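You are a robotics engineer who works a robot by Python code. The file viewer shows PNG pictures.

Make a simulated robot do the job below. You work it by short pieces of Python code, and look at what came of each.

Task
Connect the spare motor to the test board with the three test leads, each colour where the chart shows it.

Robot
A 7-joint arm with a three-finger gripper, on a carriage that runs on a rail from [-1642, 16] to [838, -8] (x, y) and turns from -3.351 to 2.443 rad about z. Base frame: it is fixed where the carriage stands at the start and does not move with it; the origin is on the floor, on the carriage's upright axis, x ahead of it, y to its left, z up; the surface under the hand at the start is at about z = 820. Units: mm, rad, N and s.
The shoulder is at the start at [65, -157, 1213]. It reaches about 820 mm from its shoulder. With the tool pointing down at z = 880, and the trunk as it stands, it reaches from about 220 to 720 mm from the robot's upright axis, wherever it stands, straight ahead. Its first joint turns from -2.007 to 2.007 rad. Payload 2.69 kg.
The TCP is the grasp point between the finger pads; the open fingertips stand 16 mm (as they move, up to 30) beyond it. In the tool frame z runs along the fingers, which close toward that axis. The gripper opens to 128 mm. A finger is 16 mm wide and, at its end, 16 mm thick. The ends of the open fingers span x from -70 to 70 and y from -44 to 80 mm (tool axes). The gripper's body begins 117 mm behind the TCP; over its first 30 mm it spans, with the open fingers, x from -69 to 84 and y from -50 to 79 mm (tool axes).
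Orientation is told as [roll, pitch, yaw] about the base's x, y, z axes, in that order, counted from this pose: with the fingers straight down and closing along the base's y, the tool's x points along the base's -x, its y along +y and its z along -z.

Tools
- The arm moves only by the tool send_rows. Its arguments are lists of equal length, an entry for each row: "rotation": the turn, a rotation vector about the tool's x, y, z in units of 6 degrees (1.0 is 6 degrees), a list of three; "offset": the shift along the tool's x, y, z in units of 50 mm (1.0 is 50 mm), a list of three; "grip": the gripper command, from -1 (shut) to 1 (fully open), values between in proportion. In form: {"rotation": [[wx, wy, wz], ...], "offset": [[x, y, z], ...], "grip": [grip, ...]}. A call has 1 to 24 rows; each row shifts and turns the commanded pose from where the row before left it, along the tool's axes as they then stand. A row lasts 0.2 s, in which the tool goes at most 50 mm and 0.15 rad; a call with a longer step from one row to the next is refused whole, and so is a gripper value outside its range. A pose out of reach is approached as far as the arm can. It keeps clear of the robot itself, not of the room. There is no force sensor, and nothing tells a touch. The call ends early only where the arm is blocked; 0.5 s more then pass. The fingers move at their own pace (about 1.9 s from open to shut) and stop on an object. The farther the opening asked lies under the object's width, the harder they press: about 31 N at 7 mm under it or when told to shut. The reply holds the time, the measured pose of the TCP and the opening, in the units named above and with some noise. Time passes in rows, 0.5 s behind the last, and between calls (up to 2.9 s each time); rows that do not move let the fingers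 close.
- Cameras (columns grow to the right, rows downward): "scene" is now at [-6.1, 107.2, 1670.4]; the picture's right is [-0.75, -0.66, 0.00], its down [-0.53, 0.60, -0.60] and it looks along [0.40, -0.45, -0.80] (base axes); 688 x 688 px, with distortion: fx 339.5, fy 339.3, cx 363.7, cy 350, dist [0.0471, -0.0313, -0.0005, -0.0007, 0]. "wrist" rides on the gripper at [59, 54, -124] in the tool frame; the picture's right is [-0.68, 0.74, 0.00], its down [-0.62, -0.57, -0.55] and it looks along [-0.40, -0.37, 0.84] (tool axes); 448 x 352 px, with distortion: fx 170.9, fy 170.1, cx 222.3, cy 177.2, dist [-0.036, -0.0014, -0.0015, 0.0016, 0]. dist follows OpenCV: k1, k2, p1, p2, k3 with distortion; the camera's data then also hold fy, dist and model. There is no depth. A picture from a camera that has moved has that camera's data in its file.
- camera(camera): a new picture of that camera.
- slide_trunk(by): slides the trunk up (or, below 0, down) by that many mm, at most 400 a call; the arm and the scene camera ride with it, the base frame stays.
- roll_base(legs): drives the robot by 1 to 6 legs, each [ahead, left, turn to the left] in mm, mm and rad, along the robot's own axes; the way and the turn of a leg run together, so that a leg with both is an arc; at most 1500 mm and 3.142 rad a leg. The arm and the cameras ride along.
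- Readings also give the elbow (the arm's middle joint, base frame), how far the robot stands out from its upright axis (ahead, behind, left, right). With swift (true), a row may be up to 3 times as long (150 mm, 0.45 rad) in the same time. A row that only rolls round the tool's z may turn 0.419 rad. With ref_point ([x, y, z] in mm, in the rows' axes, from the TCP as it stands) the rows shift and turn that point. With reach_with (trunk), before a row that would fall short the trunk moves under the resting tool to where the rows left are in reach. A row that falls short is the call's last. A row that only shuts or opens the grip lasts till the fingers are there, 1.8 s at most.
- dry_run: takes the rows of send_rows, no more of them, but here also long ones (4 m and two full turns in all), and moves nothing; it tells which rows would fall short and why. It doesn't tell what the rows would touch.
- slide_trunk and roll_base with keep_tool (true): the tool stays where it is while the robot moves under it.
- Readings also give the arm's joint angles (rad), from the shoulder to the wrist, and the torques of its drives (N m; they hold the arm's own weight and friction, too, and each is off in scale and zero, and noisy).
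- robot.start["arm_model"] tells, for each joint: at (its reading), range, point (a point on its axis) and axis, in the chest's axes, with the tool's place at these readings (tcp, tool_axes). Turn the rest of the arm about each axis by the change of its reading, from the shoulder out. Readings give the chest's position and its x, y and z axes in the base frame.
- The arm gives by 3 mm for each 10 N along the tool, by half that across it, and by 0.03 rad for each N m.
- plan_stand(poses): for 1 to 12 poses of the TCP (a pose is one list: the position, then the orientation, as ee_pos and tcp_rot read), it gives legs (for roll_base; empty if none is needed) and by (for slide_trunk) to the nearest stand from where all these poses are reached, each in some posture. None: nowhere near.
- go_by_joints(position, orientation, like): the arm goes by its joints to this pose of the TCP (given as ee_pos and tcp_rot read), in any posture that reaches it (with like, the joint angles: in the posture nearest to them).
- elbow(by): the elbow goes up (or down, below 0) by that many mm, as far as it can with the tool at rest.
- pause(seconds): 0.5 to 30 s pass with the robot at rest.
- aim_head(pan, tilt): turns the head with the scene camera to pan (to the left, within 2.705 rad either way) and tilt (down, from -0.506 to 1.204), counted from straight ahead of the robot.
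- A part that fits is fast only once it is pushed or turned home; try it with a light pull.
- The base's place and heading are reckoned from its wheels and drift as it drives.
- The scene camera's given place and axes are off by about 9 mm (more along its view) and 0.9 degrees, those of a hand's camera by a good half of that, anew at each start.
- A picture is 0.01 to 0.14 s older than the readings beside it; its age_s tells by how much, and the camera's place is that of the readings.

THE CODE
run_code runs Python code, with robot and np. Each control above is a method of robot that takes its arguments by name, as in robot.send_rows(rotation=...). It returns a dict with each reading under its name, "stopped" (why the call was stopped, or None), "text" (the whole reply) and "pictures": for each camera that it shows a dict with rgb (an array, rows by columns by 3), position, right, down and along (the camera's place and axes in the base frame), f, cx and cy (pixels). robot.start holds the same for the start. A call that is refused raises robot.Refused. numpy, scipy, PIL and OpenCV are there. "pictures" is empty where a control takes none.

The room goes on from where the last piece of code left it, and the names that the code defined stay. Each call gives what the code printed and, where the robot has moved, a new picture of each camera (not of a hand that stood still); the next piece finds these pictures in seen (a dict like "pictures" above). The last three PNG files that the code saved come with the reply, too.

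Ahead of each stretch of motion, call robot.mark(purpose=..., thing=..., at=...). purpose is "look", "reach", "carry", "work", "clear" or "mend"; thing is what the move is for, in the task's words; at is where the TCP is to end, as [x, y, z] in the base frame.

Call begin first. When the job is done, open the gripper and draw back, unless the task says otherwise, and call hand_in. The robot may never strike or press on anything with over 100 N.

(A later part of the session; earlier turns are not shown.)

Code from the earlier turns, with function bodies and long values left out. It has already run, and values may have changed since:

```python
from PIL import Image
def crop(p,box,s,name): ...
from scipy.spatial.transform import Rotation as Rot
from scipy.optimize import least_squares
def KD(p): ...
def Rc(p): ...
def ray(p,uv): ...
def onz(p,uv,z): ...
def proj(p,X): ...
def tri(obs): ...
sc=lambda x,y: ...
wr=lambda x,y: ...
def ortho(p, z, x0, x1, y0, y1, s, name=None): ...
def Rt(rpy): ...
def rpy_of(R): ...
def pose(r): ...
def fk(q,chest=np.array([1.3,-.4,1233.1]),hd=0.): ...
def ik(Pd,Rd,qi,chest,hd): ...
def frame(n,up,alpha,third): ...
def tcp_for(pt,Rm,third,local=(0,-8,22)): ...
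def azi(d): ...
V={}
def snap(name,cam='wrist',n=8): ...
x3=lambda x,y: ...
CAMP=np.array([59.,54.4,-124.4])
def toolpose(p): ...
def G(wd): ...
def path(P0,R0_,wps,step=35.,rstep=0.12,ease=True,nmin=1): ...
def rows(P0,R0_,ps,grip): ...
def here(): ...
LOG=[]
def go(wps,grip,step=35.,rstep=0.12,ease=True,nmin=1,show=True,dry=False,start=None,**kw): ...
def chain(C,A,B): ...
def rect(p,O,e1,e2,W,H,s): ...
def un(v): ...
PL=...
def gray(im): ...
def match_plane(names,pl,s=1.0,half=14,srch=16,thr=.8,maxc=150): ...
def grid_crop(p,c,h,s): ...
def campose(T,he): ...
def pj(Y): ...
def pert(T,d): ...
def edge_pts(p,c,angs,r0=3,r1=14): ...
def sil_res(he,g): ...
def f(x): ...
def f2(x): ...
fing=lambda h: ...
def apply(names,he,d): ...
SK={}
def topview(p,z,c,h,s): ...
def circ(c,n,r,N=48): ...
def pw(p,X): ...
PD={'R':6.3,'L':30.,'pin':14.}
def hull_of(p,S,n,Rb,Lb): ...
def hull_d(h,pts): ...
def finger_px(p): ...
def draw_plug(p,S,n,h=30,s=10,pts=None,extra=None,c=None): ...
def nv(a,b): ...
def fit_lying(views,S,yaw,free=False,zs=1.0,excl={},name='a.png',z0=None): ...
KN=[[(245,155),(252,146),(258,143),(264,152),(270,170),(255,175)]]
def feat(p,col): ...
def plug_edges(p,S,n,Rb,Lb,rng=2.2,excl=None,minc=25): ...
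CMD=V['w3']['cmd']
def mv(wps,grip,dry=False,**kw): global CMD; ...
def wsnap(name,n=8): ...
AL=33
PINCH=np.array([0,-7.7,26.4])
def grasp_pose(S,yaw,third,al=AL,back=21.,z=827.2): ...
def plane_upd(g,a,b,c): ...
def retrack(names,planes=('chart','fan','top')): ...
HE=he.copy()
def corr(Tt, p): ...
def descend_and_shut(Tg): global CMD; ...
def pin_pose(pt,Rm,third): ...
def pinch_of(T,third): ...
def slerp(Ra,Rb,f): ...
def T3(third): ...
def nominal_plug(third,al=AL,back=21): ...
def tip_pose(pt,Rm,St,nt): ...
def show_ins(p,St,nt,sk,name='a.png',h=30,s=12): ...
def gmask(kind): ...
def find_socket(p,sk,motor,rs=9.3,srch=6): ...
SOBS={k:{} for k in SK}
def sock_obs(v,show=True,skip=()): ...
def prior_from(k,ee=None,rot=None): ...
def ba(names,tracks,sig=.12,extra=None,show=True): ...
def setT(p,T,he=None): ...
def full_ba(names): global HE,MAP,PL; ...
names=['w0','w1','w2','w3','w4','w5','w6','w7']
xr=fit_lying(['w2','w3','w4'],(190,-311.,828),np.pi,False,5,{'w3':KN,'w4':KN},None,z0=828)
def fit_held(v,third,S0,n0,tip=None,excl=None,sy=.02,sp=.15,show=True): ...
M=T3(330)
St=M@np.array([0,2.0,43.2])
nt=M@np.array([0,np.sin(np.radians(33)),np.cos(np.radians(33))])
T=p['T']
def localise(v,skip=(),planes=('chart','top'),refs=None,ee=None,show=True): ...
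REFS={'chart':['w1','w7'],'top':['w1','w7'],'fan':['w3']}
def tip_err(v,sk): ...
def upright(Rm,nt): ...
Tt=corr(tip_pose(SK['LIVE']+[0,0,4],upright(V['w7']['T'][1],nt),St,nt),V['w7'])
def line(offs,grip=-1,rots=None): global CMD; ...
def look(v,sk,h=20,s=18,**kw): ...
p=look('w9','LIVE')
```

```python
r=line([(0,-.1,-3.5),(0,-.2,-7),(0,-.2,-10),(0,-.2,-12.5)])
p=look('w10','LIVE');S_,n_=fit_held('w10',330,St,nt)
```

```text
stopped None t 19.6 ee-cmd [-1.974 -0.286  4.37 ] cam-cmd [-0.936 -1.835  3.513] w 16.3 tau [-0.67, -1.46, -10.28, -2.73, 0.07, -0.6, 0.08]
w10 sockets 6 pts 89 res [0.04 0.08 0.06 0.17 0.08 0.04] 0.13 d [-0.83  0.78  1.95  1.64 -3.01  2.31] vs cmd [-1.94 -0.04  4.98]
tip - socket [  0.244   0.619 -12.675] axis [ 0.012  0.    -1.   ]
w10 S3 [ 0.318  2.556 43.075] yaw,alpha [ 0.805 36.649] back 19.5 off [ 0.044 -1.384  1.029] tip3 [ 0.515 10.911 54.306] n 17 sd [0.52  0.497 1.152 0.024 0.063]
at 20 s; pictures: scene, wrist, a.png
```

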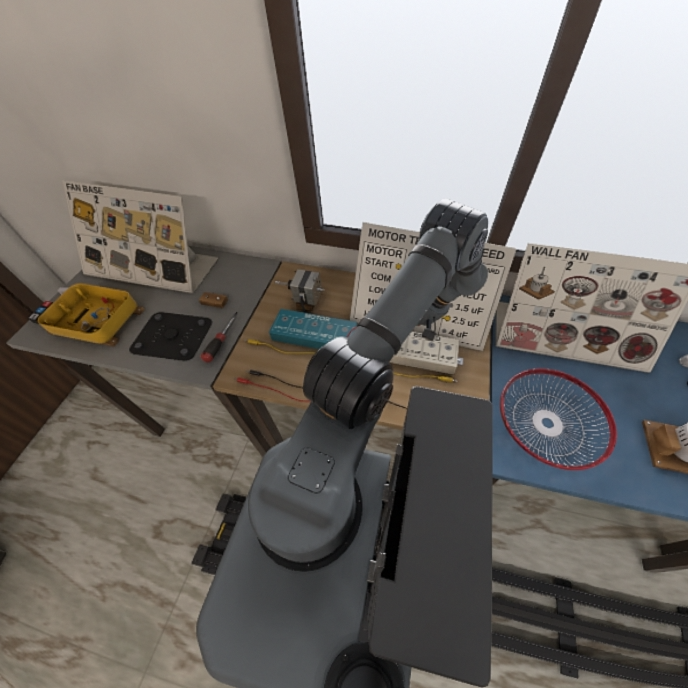

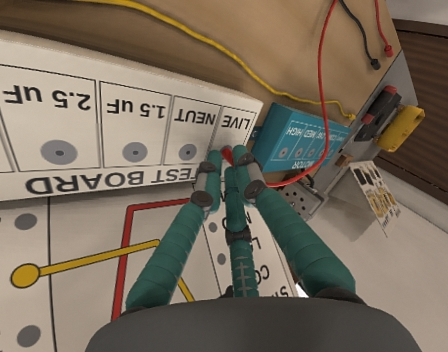

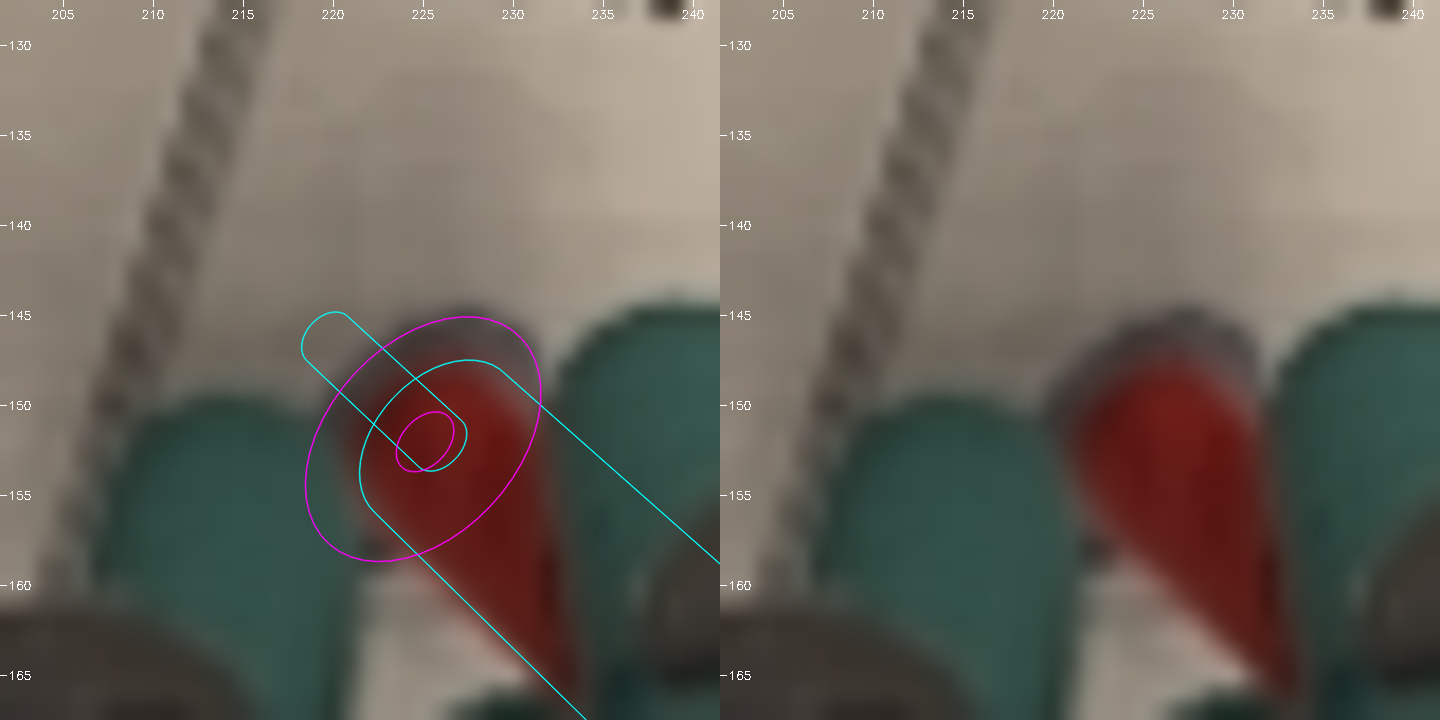

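```python
def pivot(deg,third,dz=0,nrow=2):
    global St,nt
    g=pinch_of(CMD,third);ax=T3(third)@np.array([1.,0,0]);Q=Rot.from_rotvec(-ax*np.radians(deg)).as_matrix()
    Rm=CMD[1]@Q;c=T3(third)@PINCH
    St=c+Q.T@(St-c);nt=Q.T@nt
    print('new alpha',np.degrees(np.arccos(nt[2])))
    return mv([pin_pose(g+[0,0,dz],Rm,third)],-1,nmin=nrow)
r=pivot(6,330,-.5,3)
p=look('w11','LIVE');S_,n_=fit_held('w11',330,St,nt)
```

```text
new alpha 27.000000000000025
rows 3 stopped None t 20.6 ee [412.1, -538.8, 901.2] w 16.3
 cam-tcp [ 411.552 -540.461  900.988] err [-1.805 -1.143  4.771] rot err deg [-0.352 -0.201 -0.241]
 q [1.665, 0.283, 1.072, 1.583, 0.407, 0.92, -2.206] tau [-0.38, -0.03, -10.21, -2.13, -0.14, -0.33, 0.06] chest [391.9, -2.0, 1231.2]
w11 sockets 8 pts 94 res [0.08 0.08 0.08 0.15 0.07 0.31 0.26 0.18] 0.18 d [-0.37  0.21  1.74  2.   -3.74  0.55] vs cmd [-1.55 -0.03  5.49]
tip - socket [  0.568   0.405 -12.72 ] axis [ 0.01  -0.001 -1.   ]
w11 S3 [ 0.207  0.47  44.212] yaw,alpha [ 0.533 28.732] back 19.5 off [ 0.025 -1.226  0.672] tip3 [ 0.337  7.199 56.487] n 16 sd [0.472 0.391 1.034 0.022 0.049]
at 21 s; pictures: scene, wrist, a.png
```

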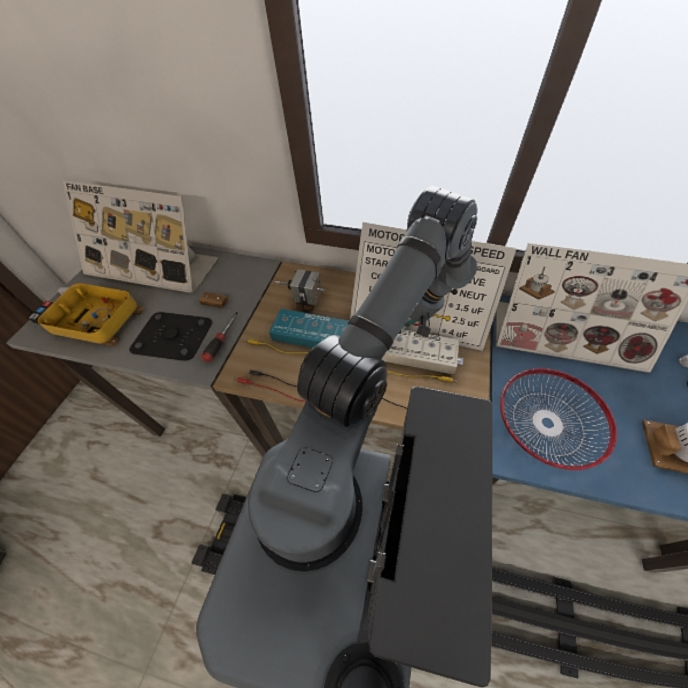

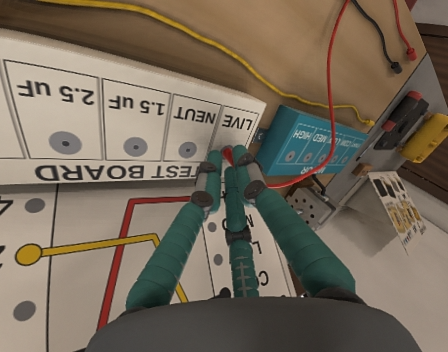

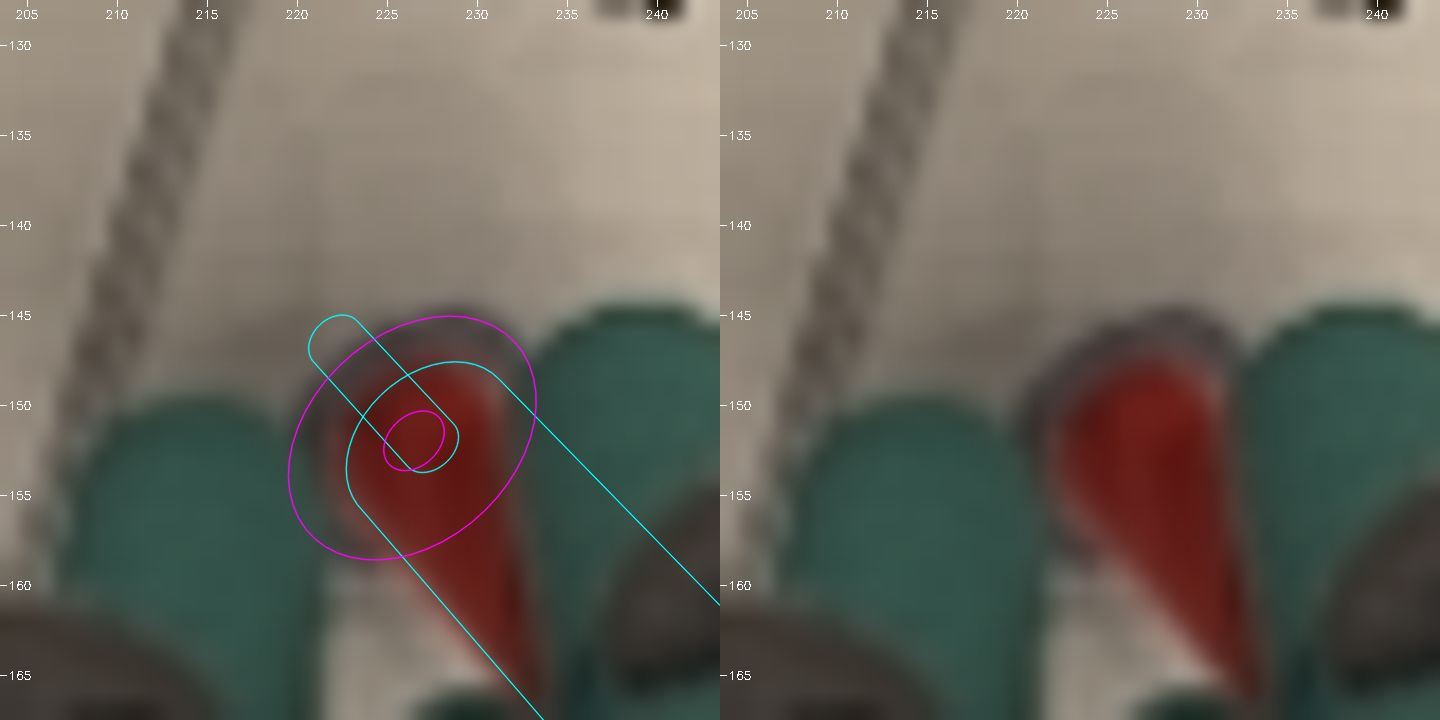

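```python
r=line([(0,0,-1.5),(0,0,-3)])
p=look('w12','LIVE');S_,n_=fit_held('w12',330,St,nt)
import shutil;shutil.copy('a.png','b.png')
T=V['w12']['T'];comp=(T[0]-CMD[0])[2]-1.0;print('compression',comp)
robot.mark(purpose='work',thing='light pull on the red plug in LIVE',at=(CMD[0]+[0,0,comp+2]).tolist())
r=line([(0,0,comp*.5),(0,0,comp),(0,0,comp+2)])
p=look('w13','LIVE');S_,n_=fit_held('w13',330,St,nt)
```

```text
stopped None t 21.2 ee-cmd [-1.557  0.518  7.883] cam-cmd [-0.767 -0.372  7.043] w 16.3 tau [-0.17, -1.2, -7.89, -2.01, -0.32, -1.57, 0.07]
w12 sockets 8 pts 91 res [0.07 0.06 0.07 0.15 0.03 0.34 0.16 0.04] 0.19 d [-0.87 -0.    2.67 -0.18 -2.66 -0.45] vs cmd [-1.77  0.06  8.41]
tip - socket [  0.608   0.46  -12.7  ] axis [ 0.015 -0.002 -1.   ]
w12 S3 [ 0.186  0.469 44.149] yaw,alpha [ 0.479 28.819] back 19.5 off [ 0.023 -1.225  0.674] tip3 [ 0.303  7.218 56.414] n 16 sd [0.462 0.382 1.01  0.021 0.049]
compression 7.409681819405137
stopped None t 22.0 ee-cmd [-1.157  0.418 -1.327] cam-cmd [-0.32  -1.84  -0.731] w 16.1 tau [0.12, 0.56, -15.57, -3.63, 0.44, 1.23, 0.06]
w13 sockets 8 pts 87 res [0.04 0.04 0.01 0.23 0.04 0.47 0.1  0.06] 0.18 d [-0.9   0.37 -0.03  2.45 -2.92  0.08] vs cmd [-1.47 -0.17 -0.82]
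tip - socket [  0.333   0.488 -12.738] axis [ 0.004  0.002 -1.   ]
w13 S3 [ 0.204  0.361 44.178] yaw,alpha [ 0.525 28.273] back 19.5 off [ 0.026 -1.164  0.626] tip3 [ 0.332  6.993 56.508] n 16 sd [0.469 0.386 1.03  0.022 0.048]
at 22 s; pictures: scene, wrist, b.png, a.png
```

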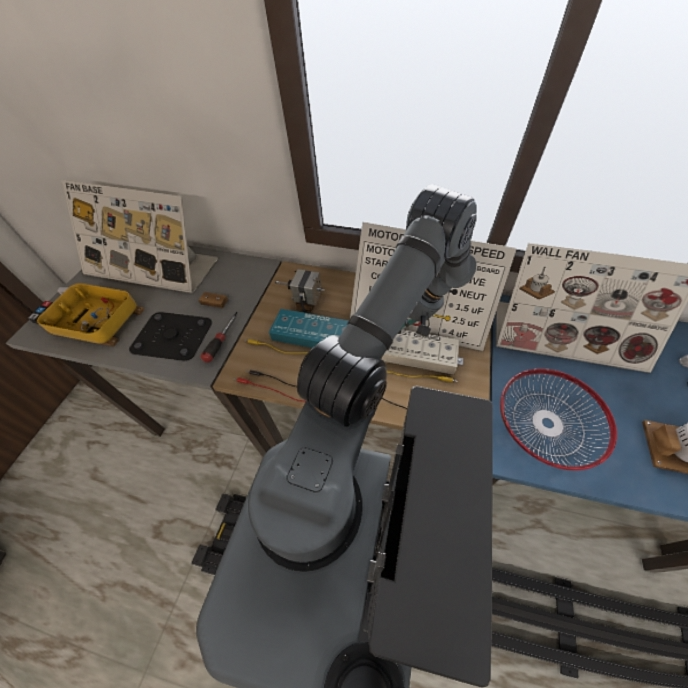

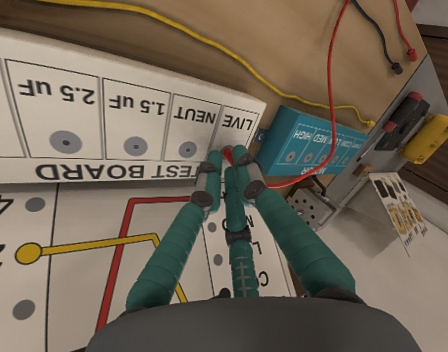

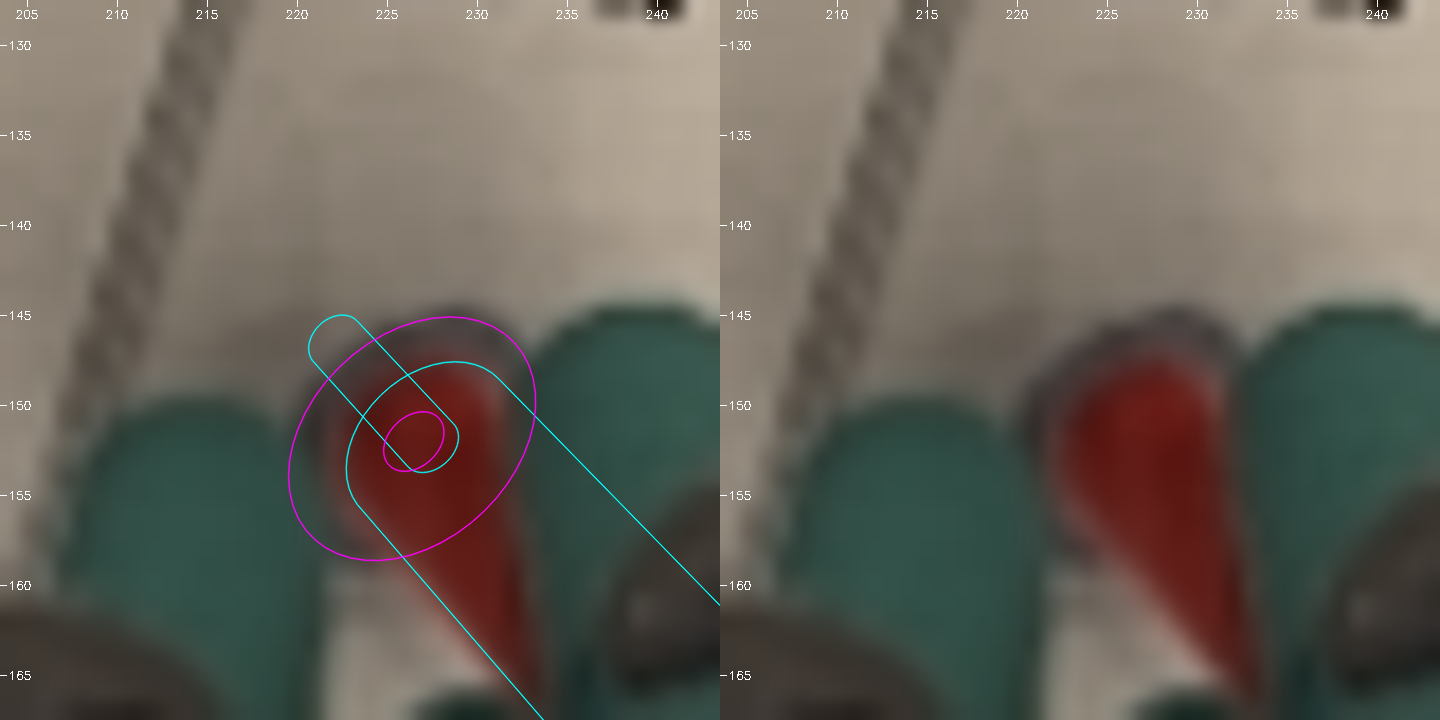

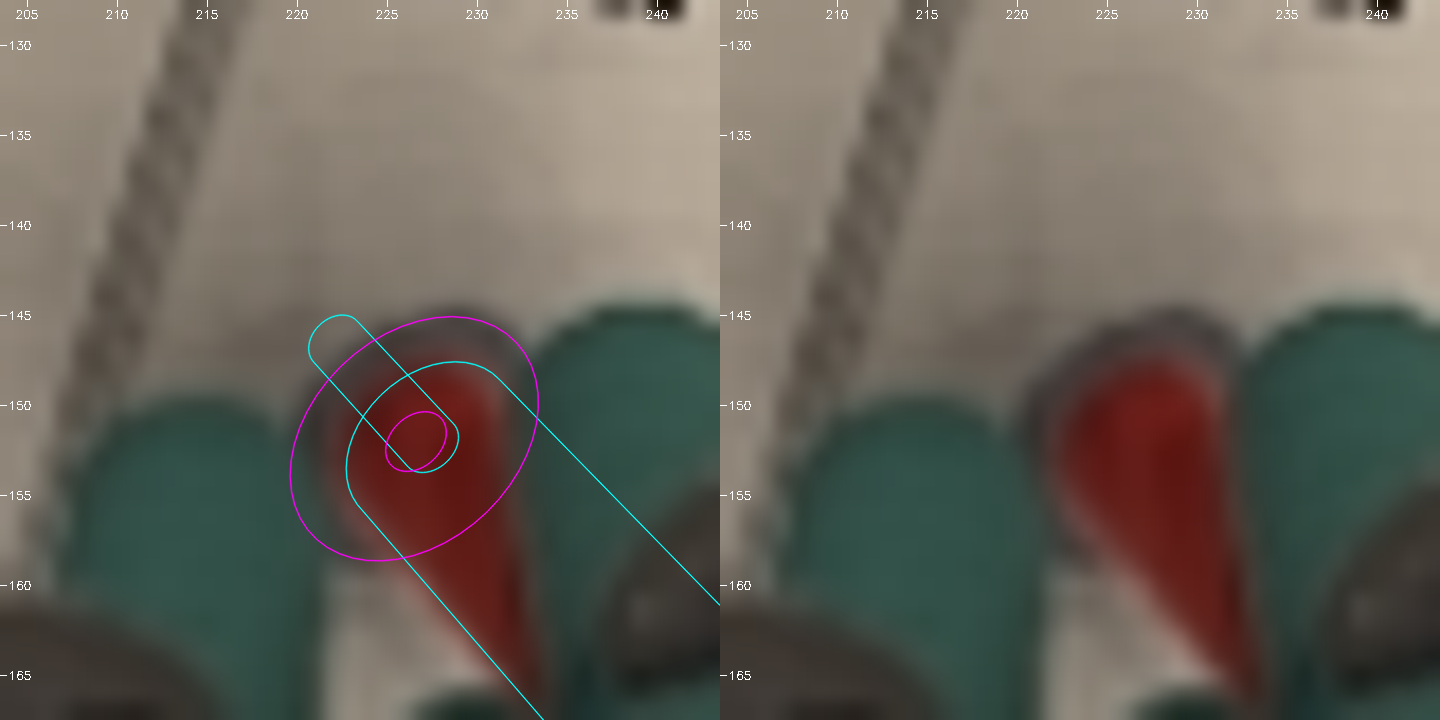

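```python
T=V['w13']['T'];print('true shoulder in third frame',T3(330).T@T[1].T@(SK['LIVE']-T[0]),'cam in third frame',T3(330).T@(CAMP+HE[:3]),T3(90).T@(CAMP+HE[:3]))
ZP=827.0
Image.fromarray(np.vstack([np.hstack([ortho(V[k],ZP,700,860,-490,-290,4) for k in('w1','w13')])])).save('a.png')
COL='r';xf=fit_lying(['w1'],(800,-322,ZP),0.,False,.3,{},'b.png',z0=ZP)
Pg,Rg=grasp_pose(xf[:3],xf[3],90,z=828)
zt=CMD[1][:,2]
W=[(CMD[0]-45*zt+[0,0,8],CMD[1]),(np.array([440,-490,1020.]),slerp(CMD[1],Rg,.25)),(np.array([620,-380,1000.]),slerp(CMD[1],Rg,.7)),(Pg+[-25,0,60],Rg),(Pg,Rg)]
mv(W,G(33),dry=True,step=35)
q=np.array(r['joint angles'])
for pz,rz in path(*CMD,W,35)[::2]:
    q,e=ik(pz,rz,q,(392,-3,1231),-.007);print('   ',q.round(2),round(e,1))
```

```text
true shoulder in third frame [ 0.46   1.012 45.117] cam in third frame [ -78.135   31.674 -136.843] [  66.498   51.83  -136.843]
S [ 805.401 -326.164  826.987] yaw/pitch [-0.564 -0.293] R,L [ 5.947 29.573] n [22] rms px 0.141
18 every row is in reach
    [ 1.68  0.28  1.02  1.59  0.35  0.97 -2.18] 0.0
    [ 1.71  0.27  0.87  1.62  0.25  1.15 -2.09] 0.0
    [ 1.67  0.31  0.72  1.83  0.3   1.19 -1.99] 0.0
    [ 1.59  0.37  0.68  2.05  0.46  1.11 -1.96] 0.0
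    [ 1.46  0.46  0.68  2.26  0.68  1.02 -2.  ] 0.0
    [ 1.32  0.56  0.74  2.42  0.94  0.98 -2.11] 0.0
    [ 1.12  0.72  0.92  2.49  1.2   1.   -2.33] 0.0
    [ 0.95  0.83  1.2   2.44  1.39  1.11 -2.51] 0.0
    [ 0.87  0.83  1.43  2.25  1.46  1.2  -2.53] 0.0
at 22 s; pictures: scene, wrist, a.png, b.png
```

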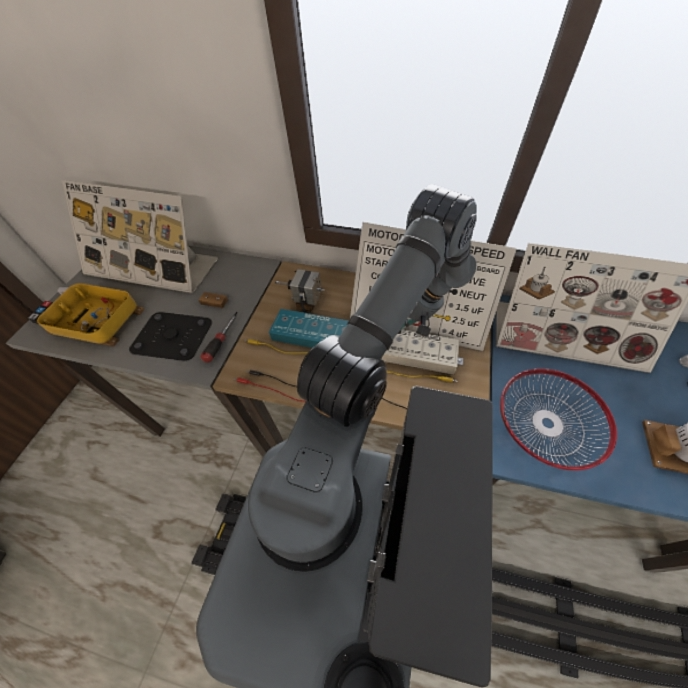

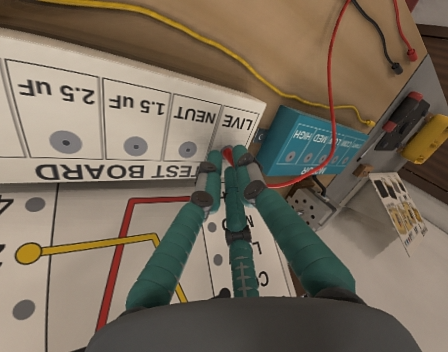

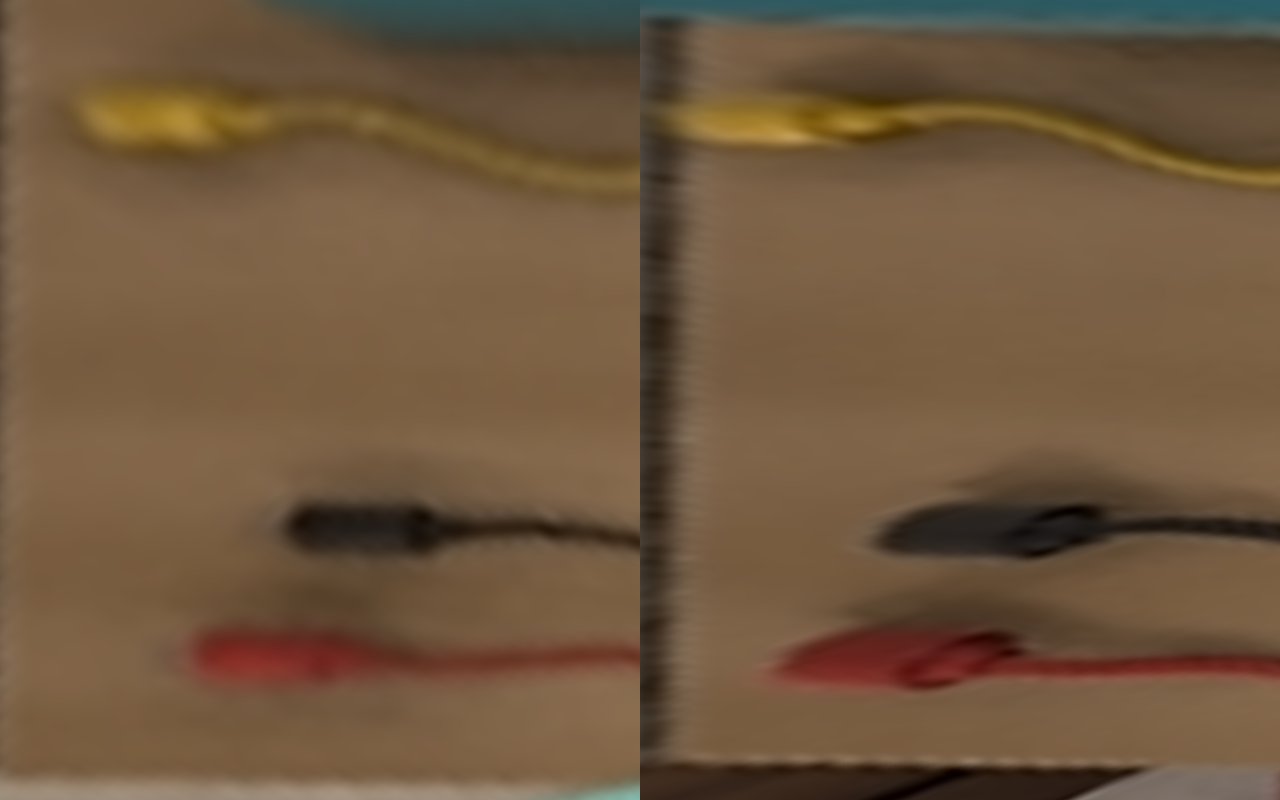

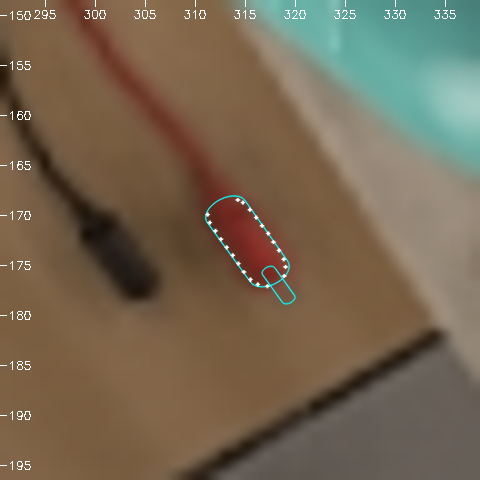

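```python
def carry_wps(Tg,third,sk,h,al,hz=20):
    g=pinch_of(Tg,third);Ri=frame((0,0,-1),azi(h),al,third);S_,n_,_=nominal_plug(third,al,21.5);e=SK[sk]+[0,0,36+hz]
    a=g+(e-g)*.25;a[2]=905;b=g+(e-g)*.75;b[2]=945
    return [pin_pose(g+(e-g)*[.01,.01,0]+[0,0,22],slerp(Tg[1],Ri,.04),third),pin_pose(a,slerp(Tg[1],Ri,.35),third),pin_pose(b,slerp(Tg[1],Ri,.85),third),tip_pose(SK[sk]+[0,0,hz],Ri,S_,n_)]
qg=q.copy()
for h in(0,30):
    W2=carry_wps((Pg,Rg),90,'HIGH',h,AL)
    ps=W+W2;print(robot.dry_run(**rows(*CMD,ps,0))['text'])
    q=qg.copy()
    for pz,rz in path(Pg,Rg,W2,25)[::2]:
        q,e=ik(pz,rz,q,(392,-3,1231),-.007);print('   ',q.round(2),round(e,1))
```

```text
every row is in reach
    [ 0.84  0.81  1.41  2.25  1.51  1.19 -2.52] 0.0
    [ 0.8   0.75  1.08  2.41  1.69  0.96 -2.31] 0.0
    [ 0.86  0.56  0.8   2.41  1.69  0.61 -1.86] 0.0
    [ 1.    0.23  0.66  2.31  1.19  0.31 -0.99] 0.0
    [ 0.86  0.37  0.66  2.07 -0.03  0.46  0.14] 0.0
    [ 0.83  0.34  0.74  1.83 -0.5   0.77  0.44] 0.0
    [ 0.86  0.29  0.88  1.61 -0.75  1.02  0.49] 0.0
    [ 0.9   0.25  1.06  1.4  -0.92  1.18  0.49] 0.0
every row is in reach
    [ 0.84  0.82  1.41  2.25  1.51  1.19 -2.53] 0.0
    [ 0.8   0.77  1.1   2.4   1.66  0.97 -2.4 ] 0.0
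    [ 0.82  0.64  0.84  2.42  1.69  0.67 -2.12] 0.0
    [ 0.9   0.42  0.68  2.37  1.57  0.38 -1.73] 0.0
    [ 0.92  0.3   0.61  2.27  0.57  0.2  -0.62] 0.0
    [ 0.65  0.62  0.65  2.07 -0.42  0.39  0.13] 0.0
    [ 0.55  0.69  0.73  1.93 -0.87  0.57  0.39] 0.0
    [ 0.53  0.72  0.84  1.83 -1.13  0.66  0.5 ] 0.0
    [ 0.52  0.75  0.97  1.73 -1.32  0.73  0.59] 0.0
at 22 s; pictures: scene, wrist
```

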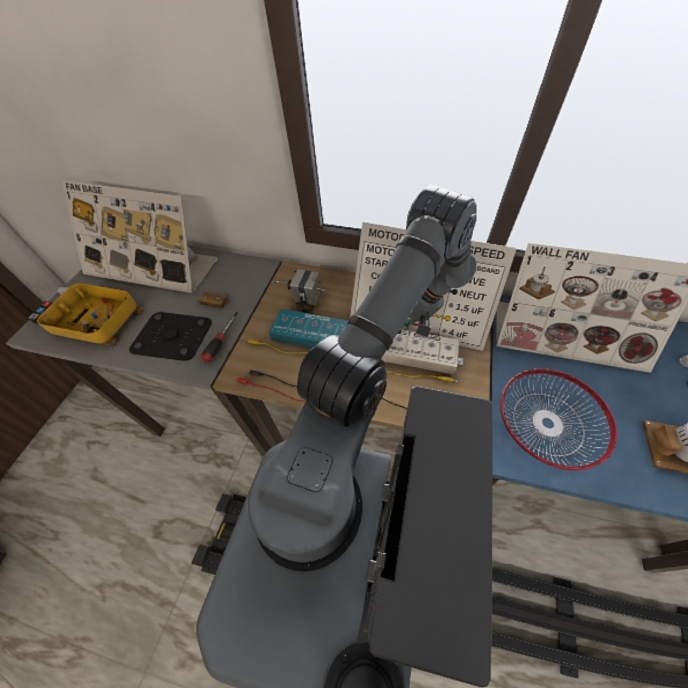

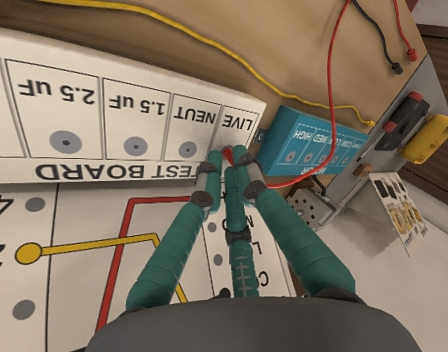

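```python
def release(third,wd=33,d=45):
    global CMD
    zt=CMD[1][:,2];e=CMD[0]-d*zt+[0,0,8]
    robot.mark(purpose='clear',thing='let go of the seated plug',at=e.tolist())
    return line([(0,0,0),-6*zt+[0,0,1],-.5*d*zt+[0,0,4],-d*zt+[0,0,8]],[G(22),G(26),G(wd),G(wd)])
r=release(330)
p=wsnap('w14');localise('w14');crop(p,(150,80,330,230),6,'a.png')
robot.mark(purpose='reach',thing='red test lead, plug for the motor',at=Pg.tolist())
r=mv([W[1],W[2],(Pg+[-30,0,70],Rg)],G(33),step=35)
p=wsnap('w15');crop(p,(0,0,448,352),3,'b.png')
```

```text
stopped None t 23.5 ee-cmd [-0.383 -0.206  0.351] cam-cmd [ 0.386  0.369 -1.1  ] w 32.9 tau [0.55, -0.53, -13.59, -3.78, 0.32, 0.86, 0.11]
w14 sockets 10 pts 111 res [0.06 0.05 0.07 0.05 0.05 0.12 0.36 0.01 0.18 0.04] 0.11 d [-0.44  0.02  0.59 -0.21 -0.82 -0.23] vs cmd [-0.44  0.08  0.31]
rows 15 stopped None t 27.0 ee [736.6, -325.9, 917.3] w 32.9
 cam-tcp [ 736.683 -327.087  918.02 ] err [ 0.228 -1.307 -0.816] rot err deg [ 0.132 -0.181 -0.088]
 q [0.853, 0.967, 1.232, 2.381, 1.344, 1.121, -2.443] tau [0.02, 0.11, -9.94, 1.96, -0.65, 0.87, 0.05] chest [392.1, -4.8, 1230.8]
at 27 s; pictures: scene, wrist, a.png, b.png
```

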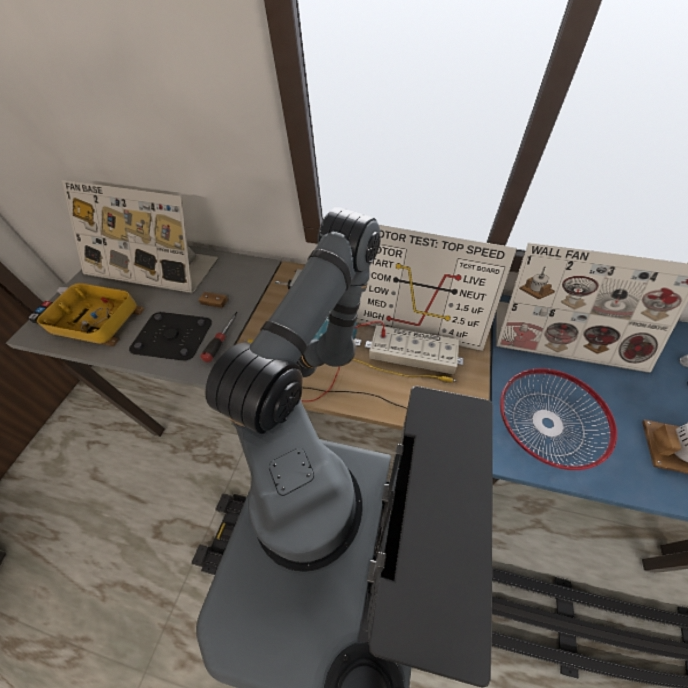

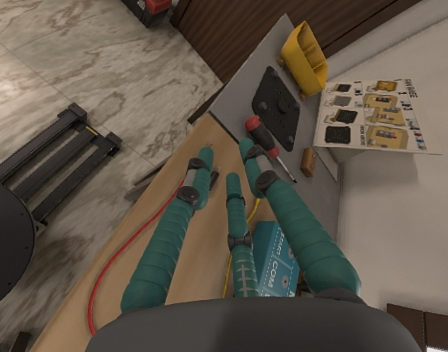

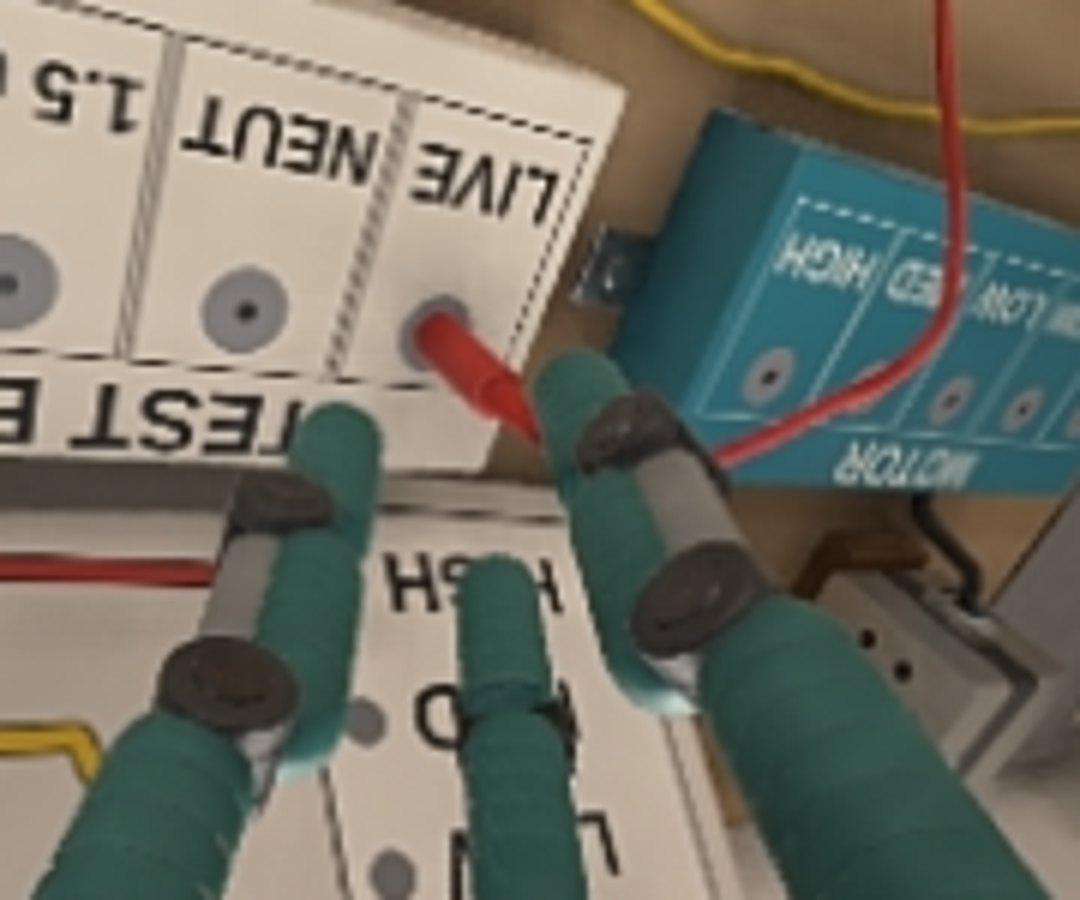

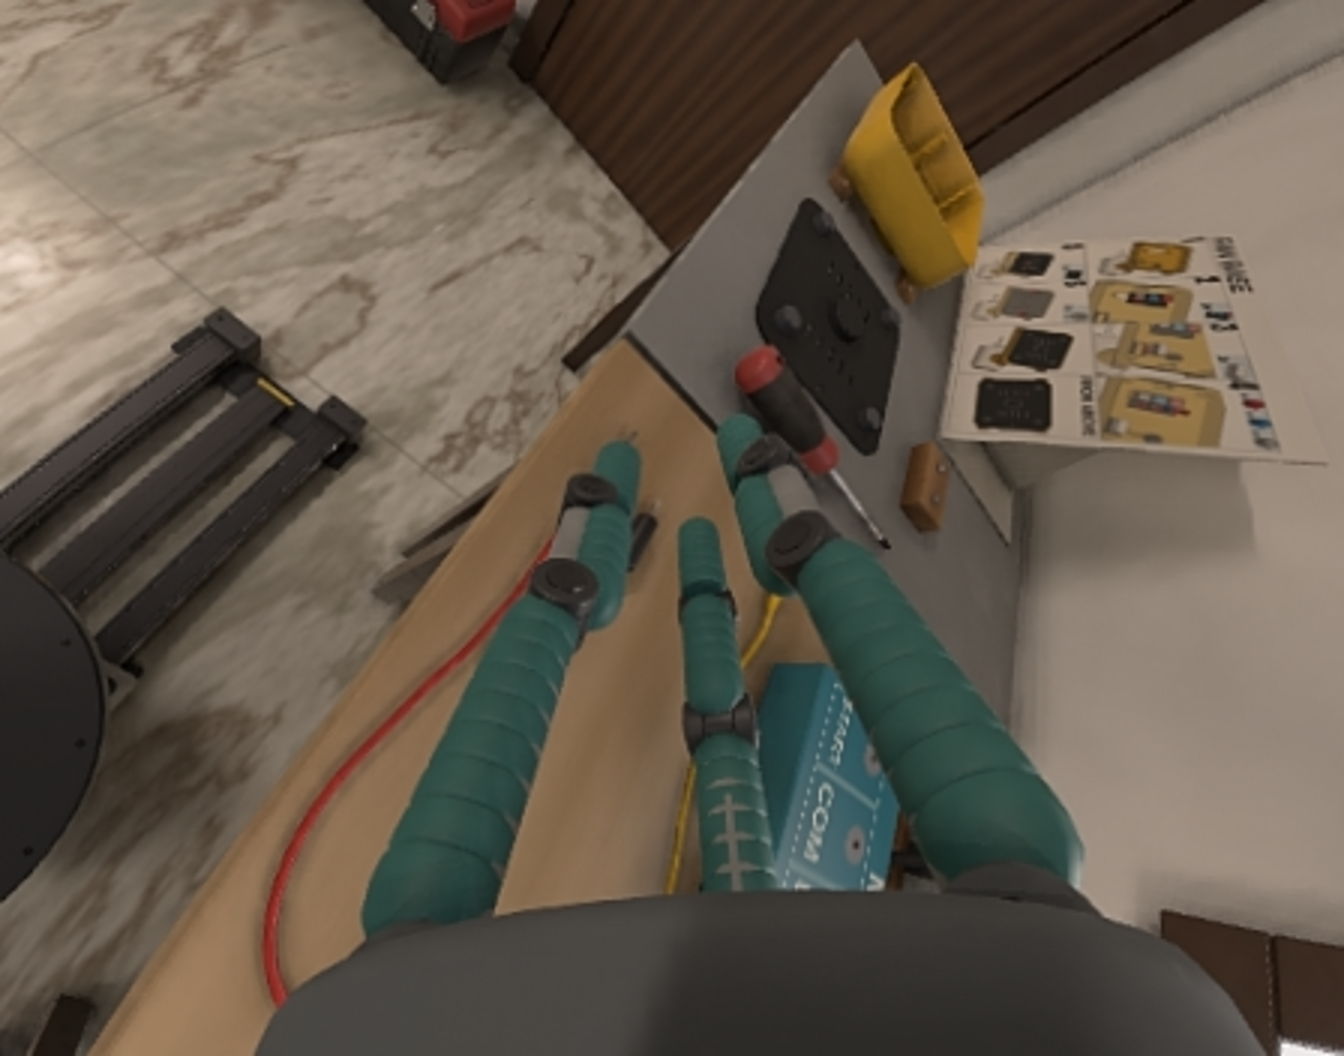

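```python
localise('w15',planes=('top',))
COL='r';xf=fit_lying(['w1','w13','w7'],(805,-326,ZP),0.,False,.3,{},None,z0=ZP)
T=V['w15'];print(pw(T,xf[:3]+12*nv(*xf[3:5])),x3(631,433))
Pg,Rg=grasp_pose(xf[:3],xf[3],90,back=22,z=828)
r=mv([(Pg+[0,0,13],Rg)],G(33),step=22)
p=wsnap('w16');localise('w16',planes=('top',));Image.fromarray(np.hstack([draw_plug(p,xf[:3],nv(*xf[3:5]),h=30,s=12),grid_crop(p,pw(p,xf[:3]-10*nv(*xf[3:5]))[0],30,12)])).save('a.png')
```

```text
w15 sockets 1 pts 2 res [0.] 0.14 d [-0.52 -0.78  0.97 -1.35  0.4  -0.52] vs cmd [-0.38 -1.33  0.07]
S [ 806.617 -326.471  827.209] yaw/pitch [-1.681 -1.087] R,L [ 5.45  29.599] n [20, 25, 24] rms px 0.168
[[210.397 144.451]] (210.0, 144.0)
rows 4 stopped None t 28.2 ee [766.1, -327.0, 862.6] w 32.9
 cam-tcp [ 765.902 -326.938  862.121] err [-0.784 -1.639  0.285] rot err deg [0.001 0.317 0.179]
 q [0.756, 0.97, 1.424, 2.203, 1.433, 1.18, -2.473] tau [-0.27, -0.07, -10.05, 1.75, -0.64, 0.83, 0.04] chest [392.2, -4.8, 1230.8]
Traceback (most recent call last):
  File "code35", line 7, in <module>
    p=wsnap('w16');localise('w16',planes=('top',));Image.fromarray(np.hstack([draw_plug(p,xf[:3],nv(*xf[3:5]),h=30,s=12),grid_crop(p,pw(p,xf[:3]-10*nv(*xf[3:5]))[0],30,12)])).save('a.png')
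                   ~~~~~~~~^^^^^^^^^^^^^^^^^^^^^^^
  File "code27", line 22, in localise
    s=least_squares(f,np.zeros(6),loss='soft_l1');setT(p,pert(p['prior'],s.x))
  File "code27", line 21, in f
    c,Rm=campose(pert(p['prior'],d),HE);return np.r_[((pj((Xs-c)@Rm)-us)*ws[:,None]).ravel(),d/np.array([.9,.9,.9,2.5,2.5,2.5])]
                                                           ~~^~
ValueError: operands could not be broadcast together with shapes (0,) (3,)
at 28 s; pictures: scene, wrist
```

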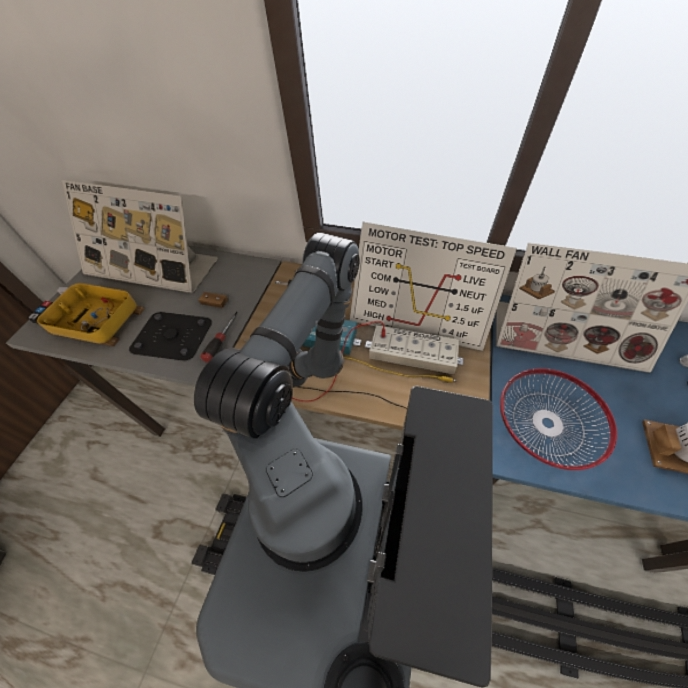

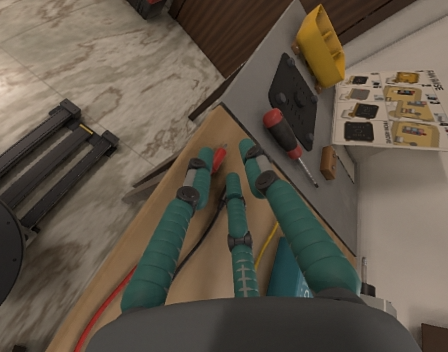

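```python
p=V['w16'];print(p['T'][0]-CMD[0])
KL=[[(197,160),(215,160),(215,170),(197,172)]]
COL='r';xf2=fit_lying(['w16'],xf[:3],xf[3],False,.3,{},None,z0=ZP)
Image.fromarray(np.hstack([draw_plug(p,xf[:3],nv(*xf[3:5]),h=25,s=10),draw_plug(p,xf2[:3],nv(*xf2[3:5]),h=25,s=10),grid_crop(p,pw(p,xf[:3]-10*nv(*xf[3:5]))[0],25,10)])).save('a.png')
COL='k';xkf=fit_lying(['w1','w13','w15'],(783,-358,ZP),0,False,.3,{},'b.png',z0=ZP)
```

```text
[-0.527 -1.284  0.403]
S [ 806.836 -324.738  827.022] yaw/pitch [-2.895  0.804] R,L [ 5.726 29.757] n [37] rms px 0.273
S [ 784.164 -358.202  827.222] yaw/pitch [-1.288 -0.197] R,L [ 5.77 29.62] n [22, 28, 19] rms px 0.177
at 28 s; pictures: a.png, b.png
```

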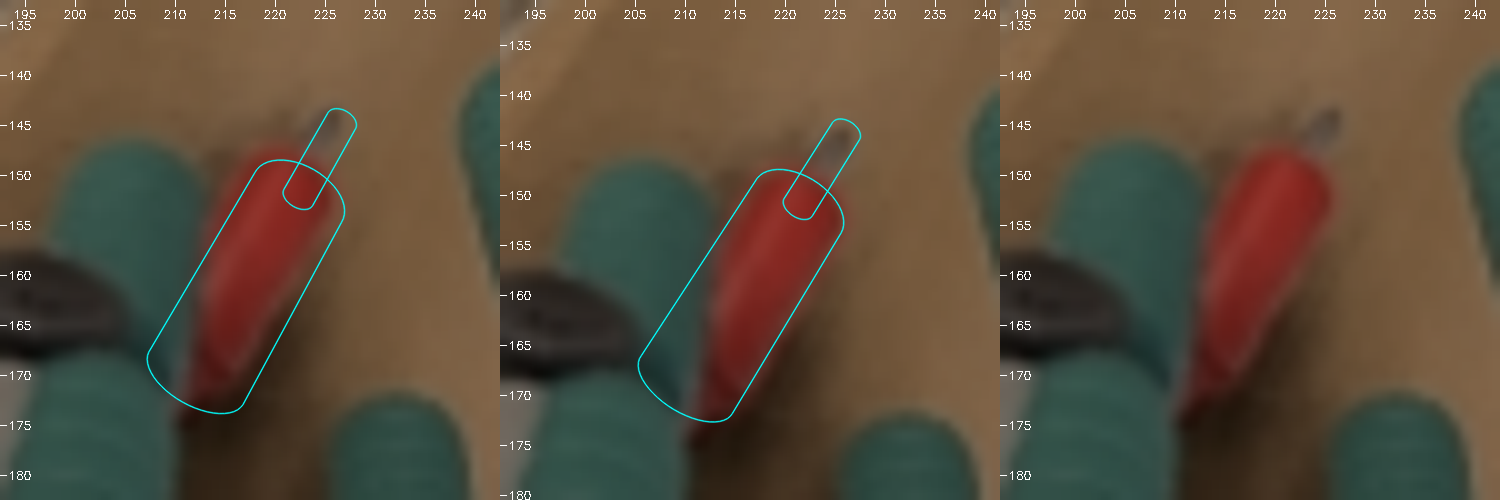

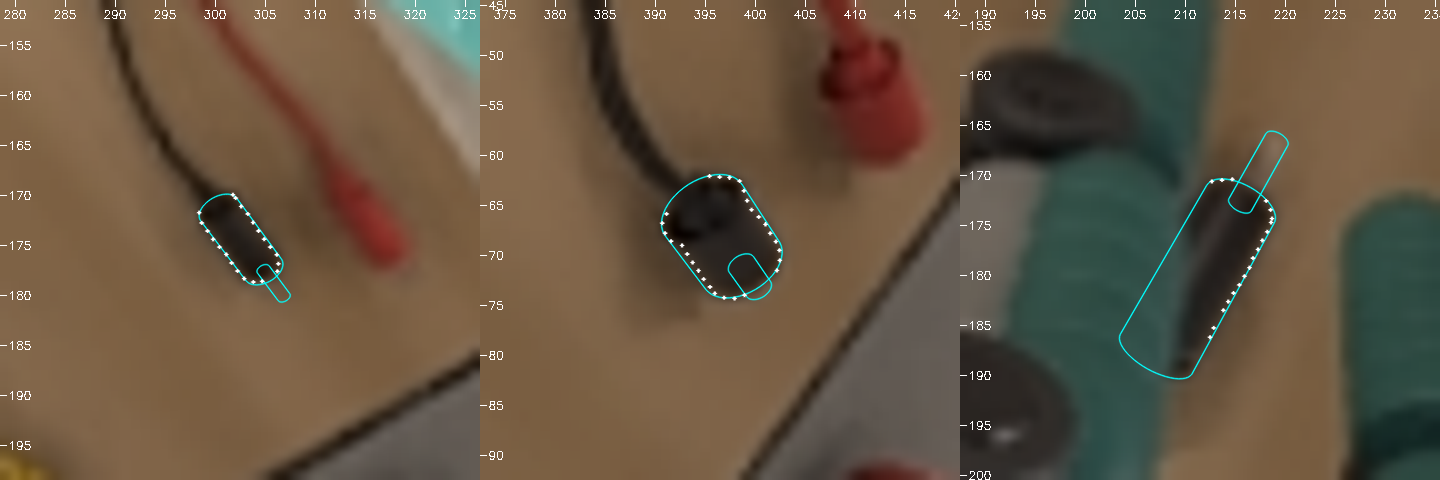

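```python
Tg=corr(grasp_pose((806.8,-325.0,ZP),np.radians(-1.9),90,back=22,z=827.2),V['w16']);print(Tg[0]-CMD[0])
r=descend_and_shut(Tg)
p=wsnap('w17');p['mask']=gmask('c')
St,nt,_=nominal_plug(90,AL,22)
S_,n_=fit_held('w17',90,St,nt);Image.fromarray(np.hstack([p['img'],grid_crop(p,(225,152),20,12)])).save('a.png')
```

```text
[  0.715   2.908 -14.203]
None 34.2 [765.6, -322.7, 848.4] [-1.802 -0.309  0.767] w 14.2 [0.74, 0.11, -9.5, 0.3, 0.25, 0.47, 0.0]
w17 S3 [-0.182  5.485 41.688] yaw,alpha [-0.448 33.601] back 20.0 off [-0.026  2.1   -1.396] tip3 [-0.292 13.233 53.349] n 8 sd [0.482 0.601 1.339 0.022 0.128]
at 35 s; pictures: scene, wrist, a.png
```

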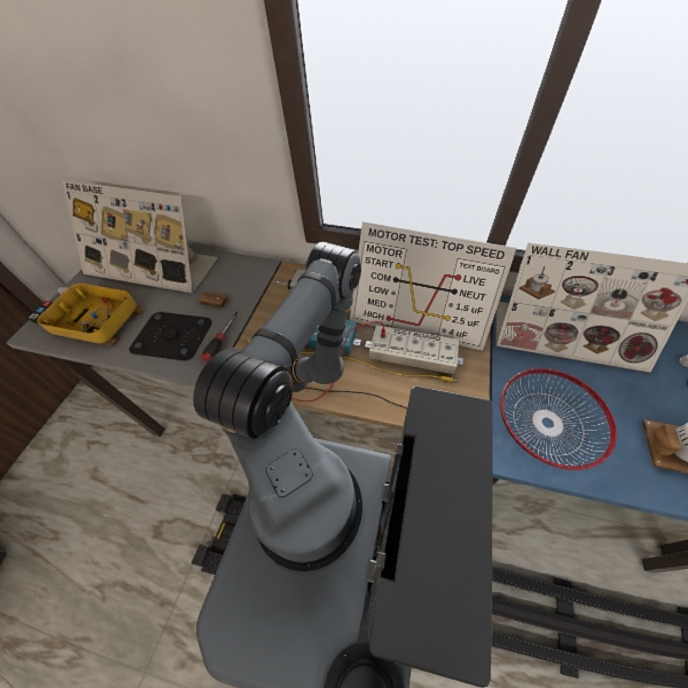

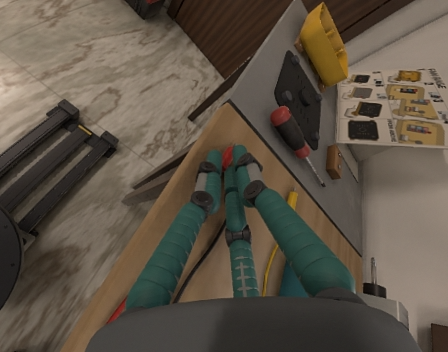

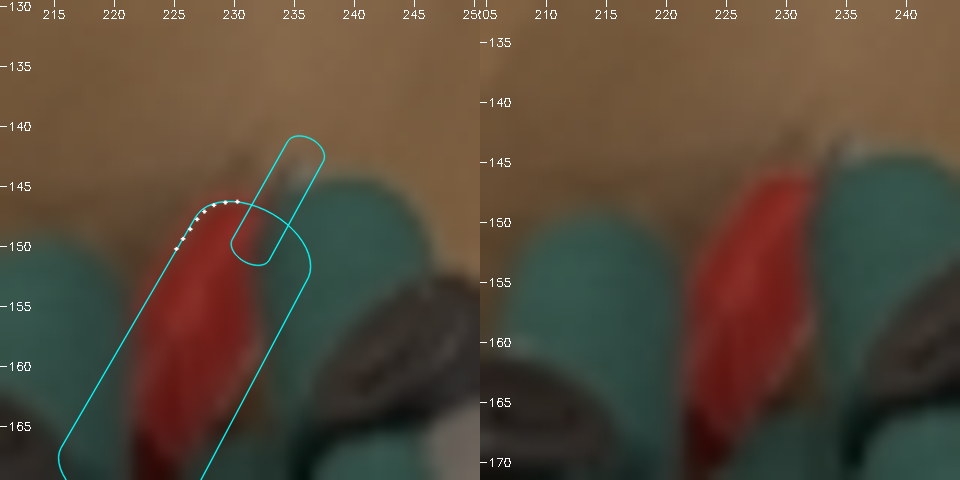

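```python
p=snap('tmp',n=24);V['w17']['f32']=p['f32'];V['w17']['rgb']=np.clip(p['f32']*1.7,0,255).astype(np.uint8)
p=V['w17'];T=p['T']
Image.fromarray(np.hstack([draw_plug(p,T[0]+T[1]@St,T[1]@nt,h=24,s=15,c=(227,160)),grid_crop(p,(227,160),24,15)])).save('a.png')
d_=np.abs(V['w17']['f32']/V['w17']['f32'][220:280,160:185].mean()-V['w5']['f32']/V['w5']['f32'][220:280,160:185].mean())
Image.fromarray(np.hstack([grid_crop(V['w5'],(227,190),60,6),grid_crop(p,(227,190),60,6)])).save('b.png')
```

```text
at 41 s; pictures: a.png, b.png
```

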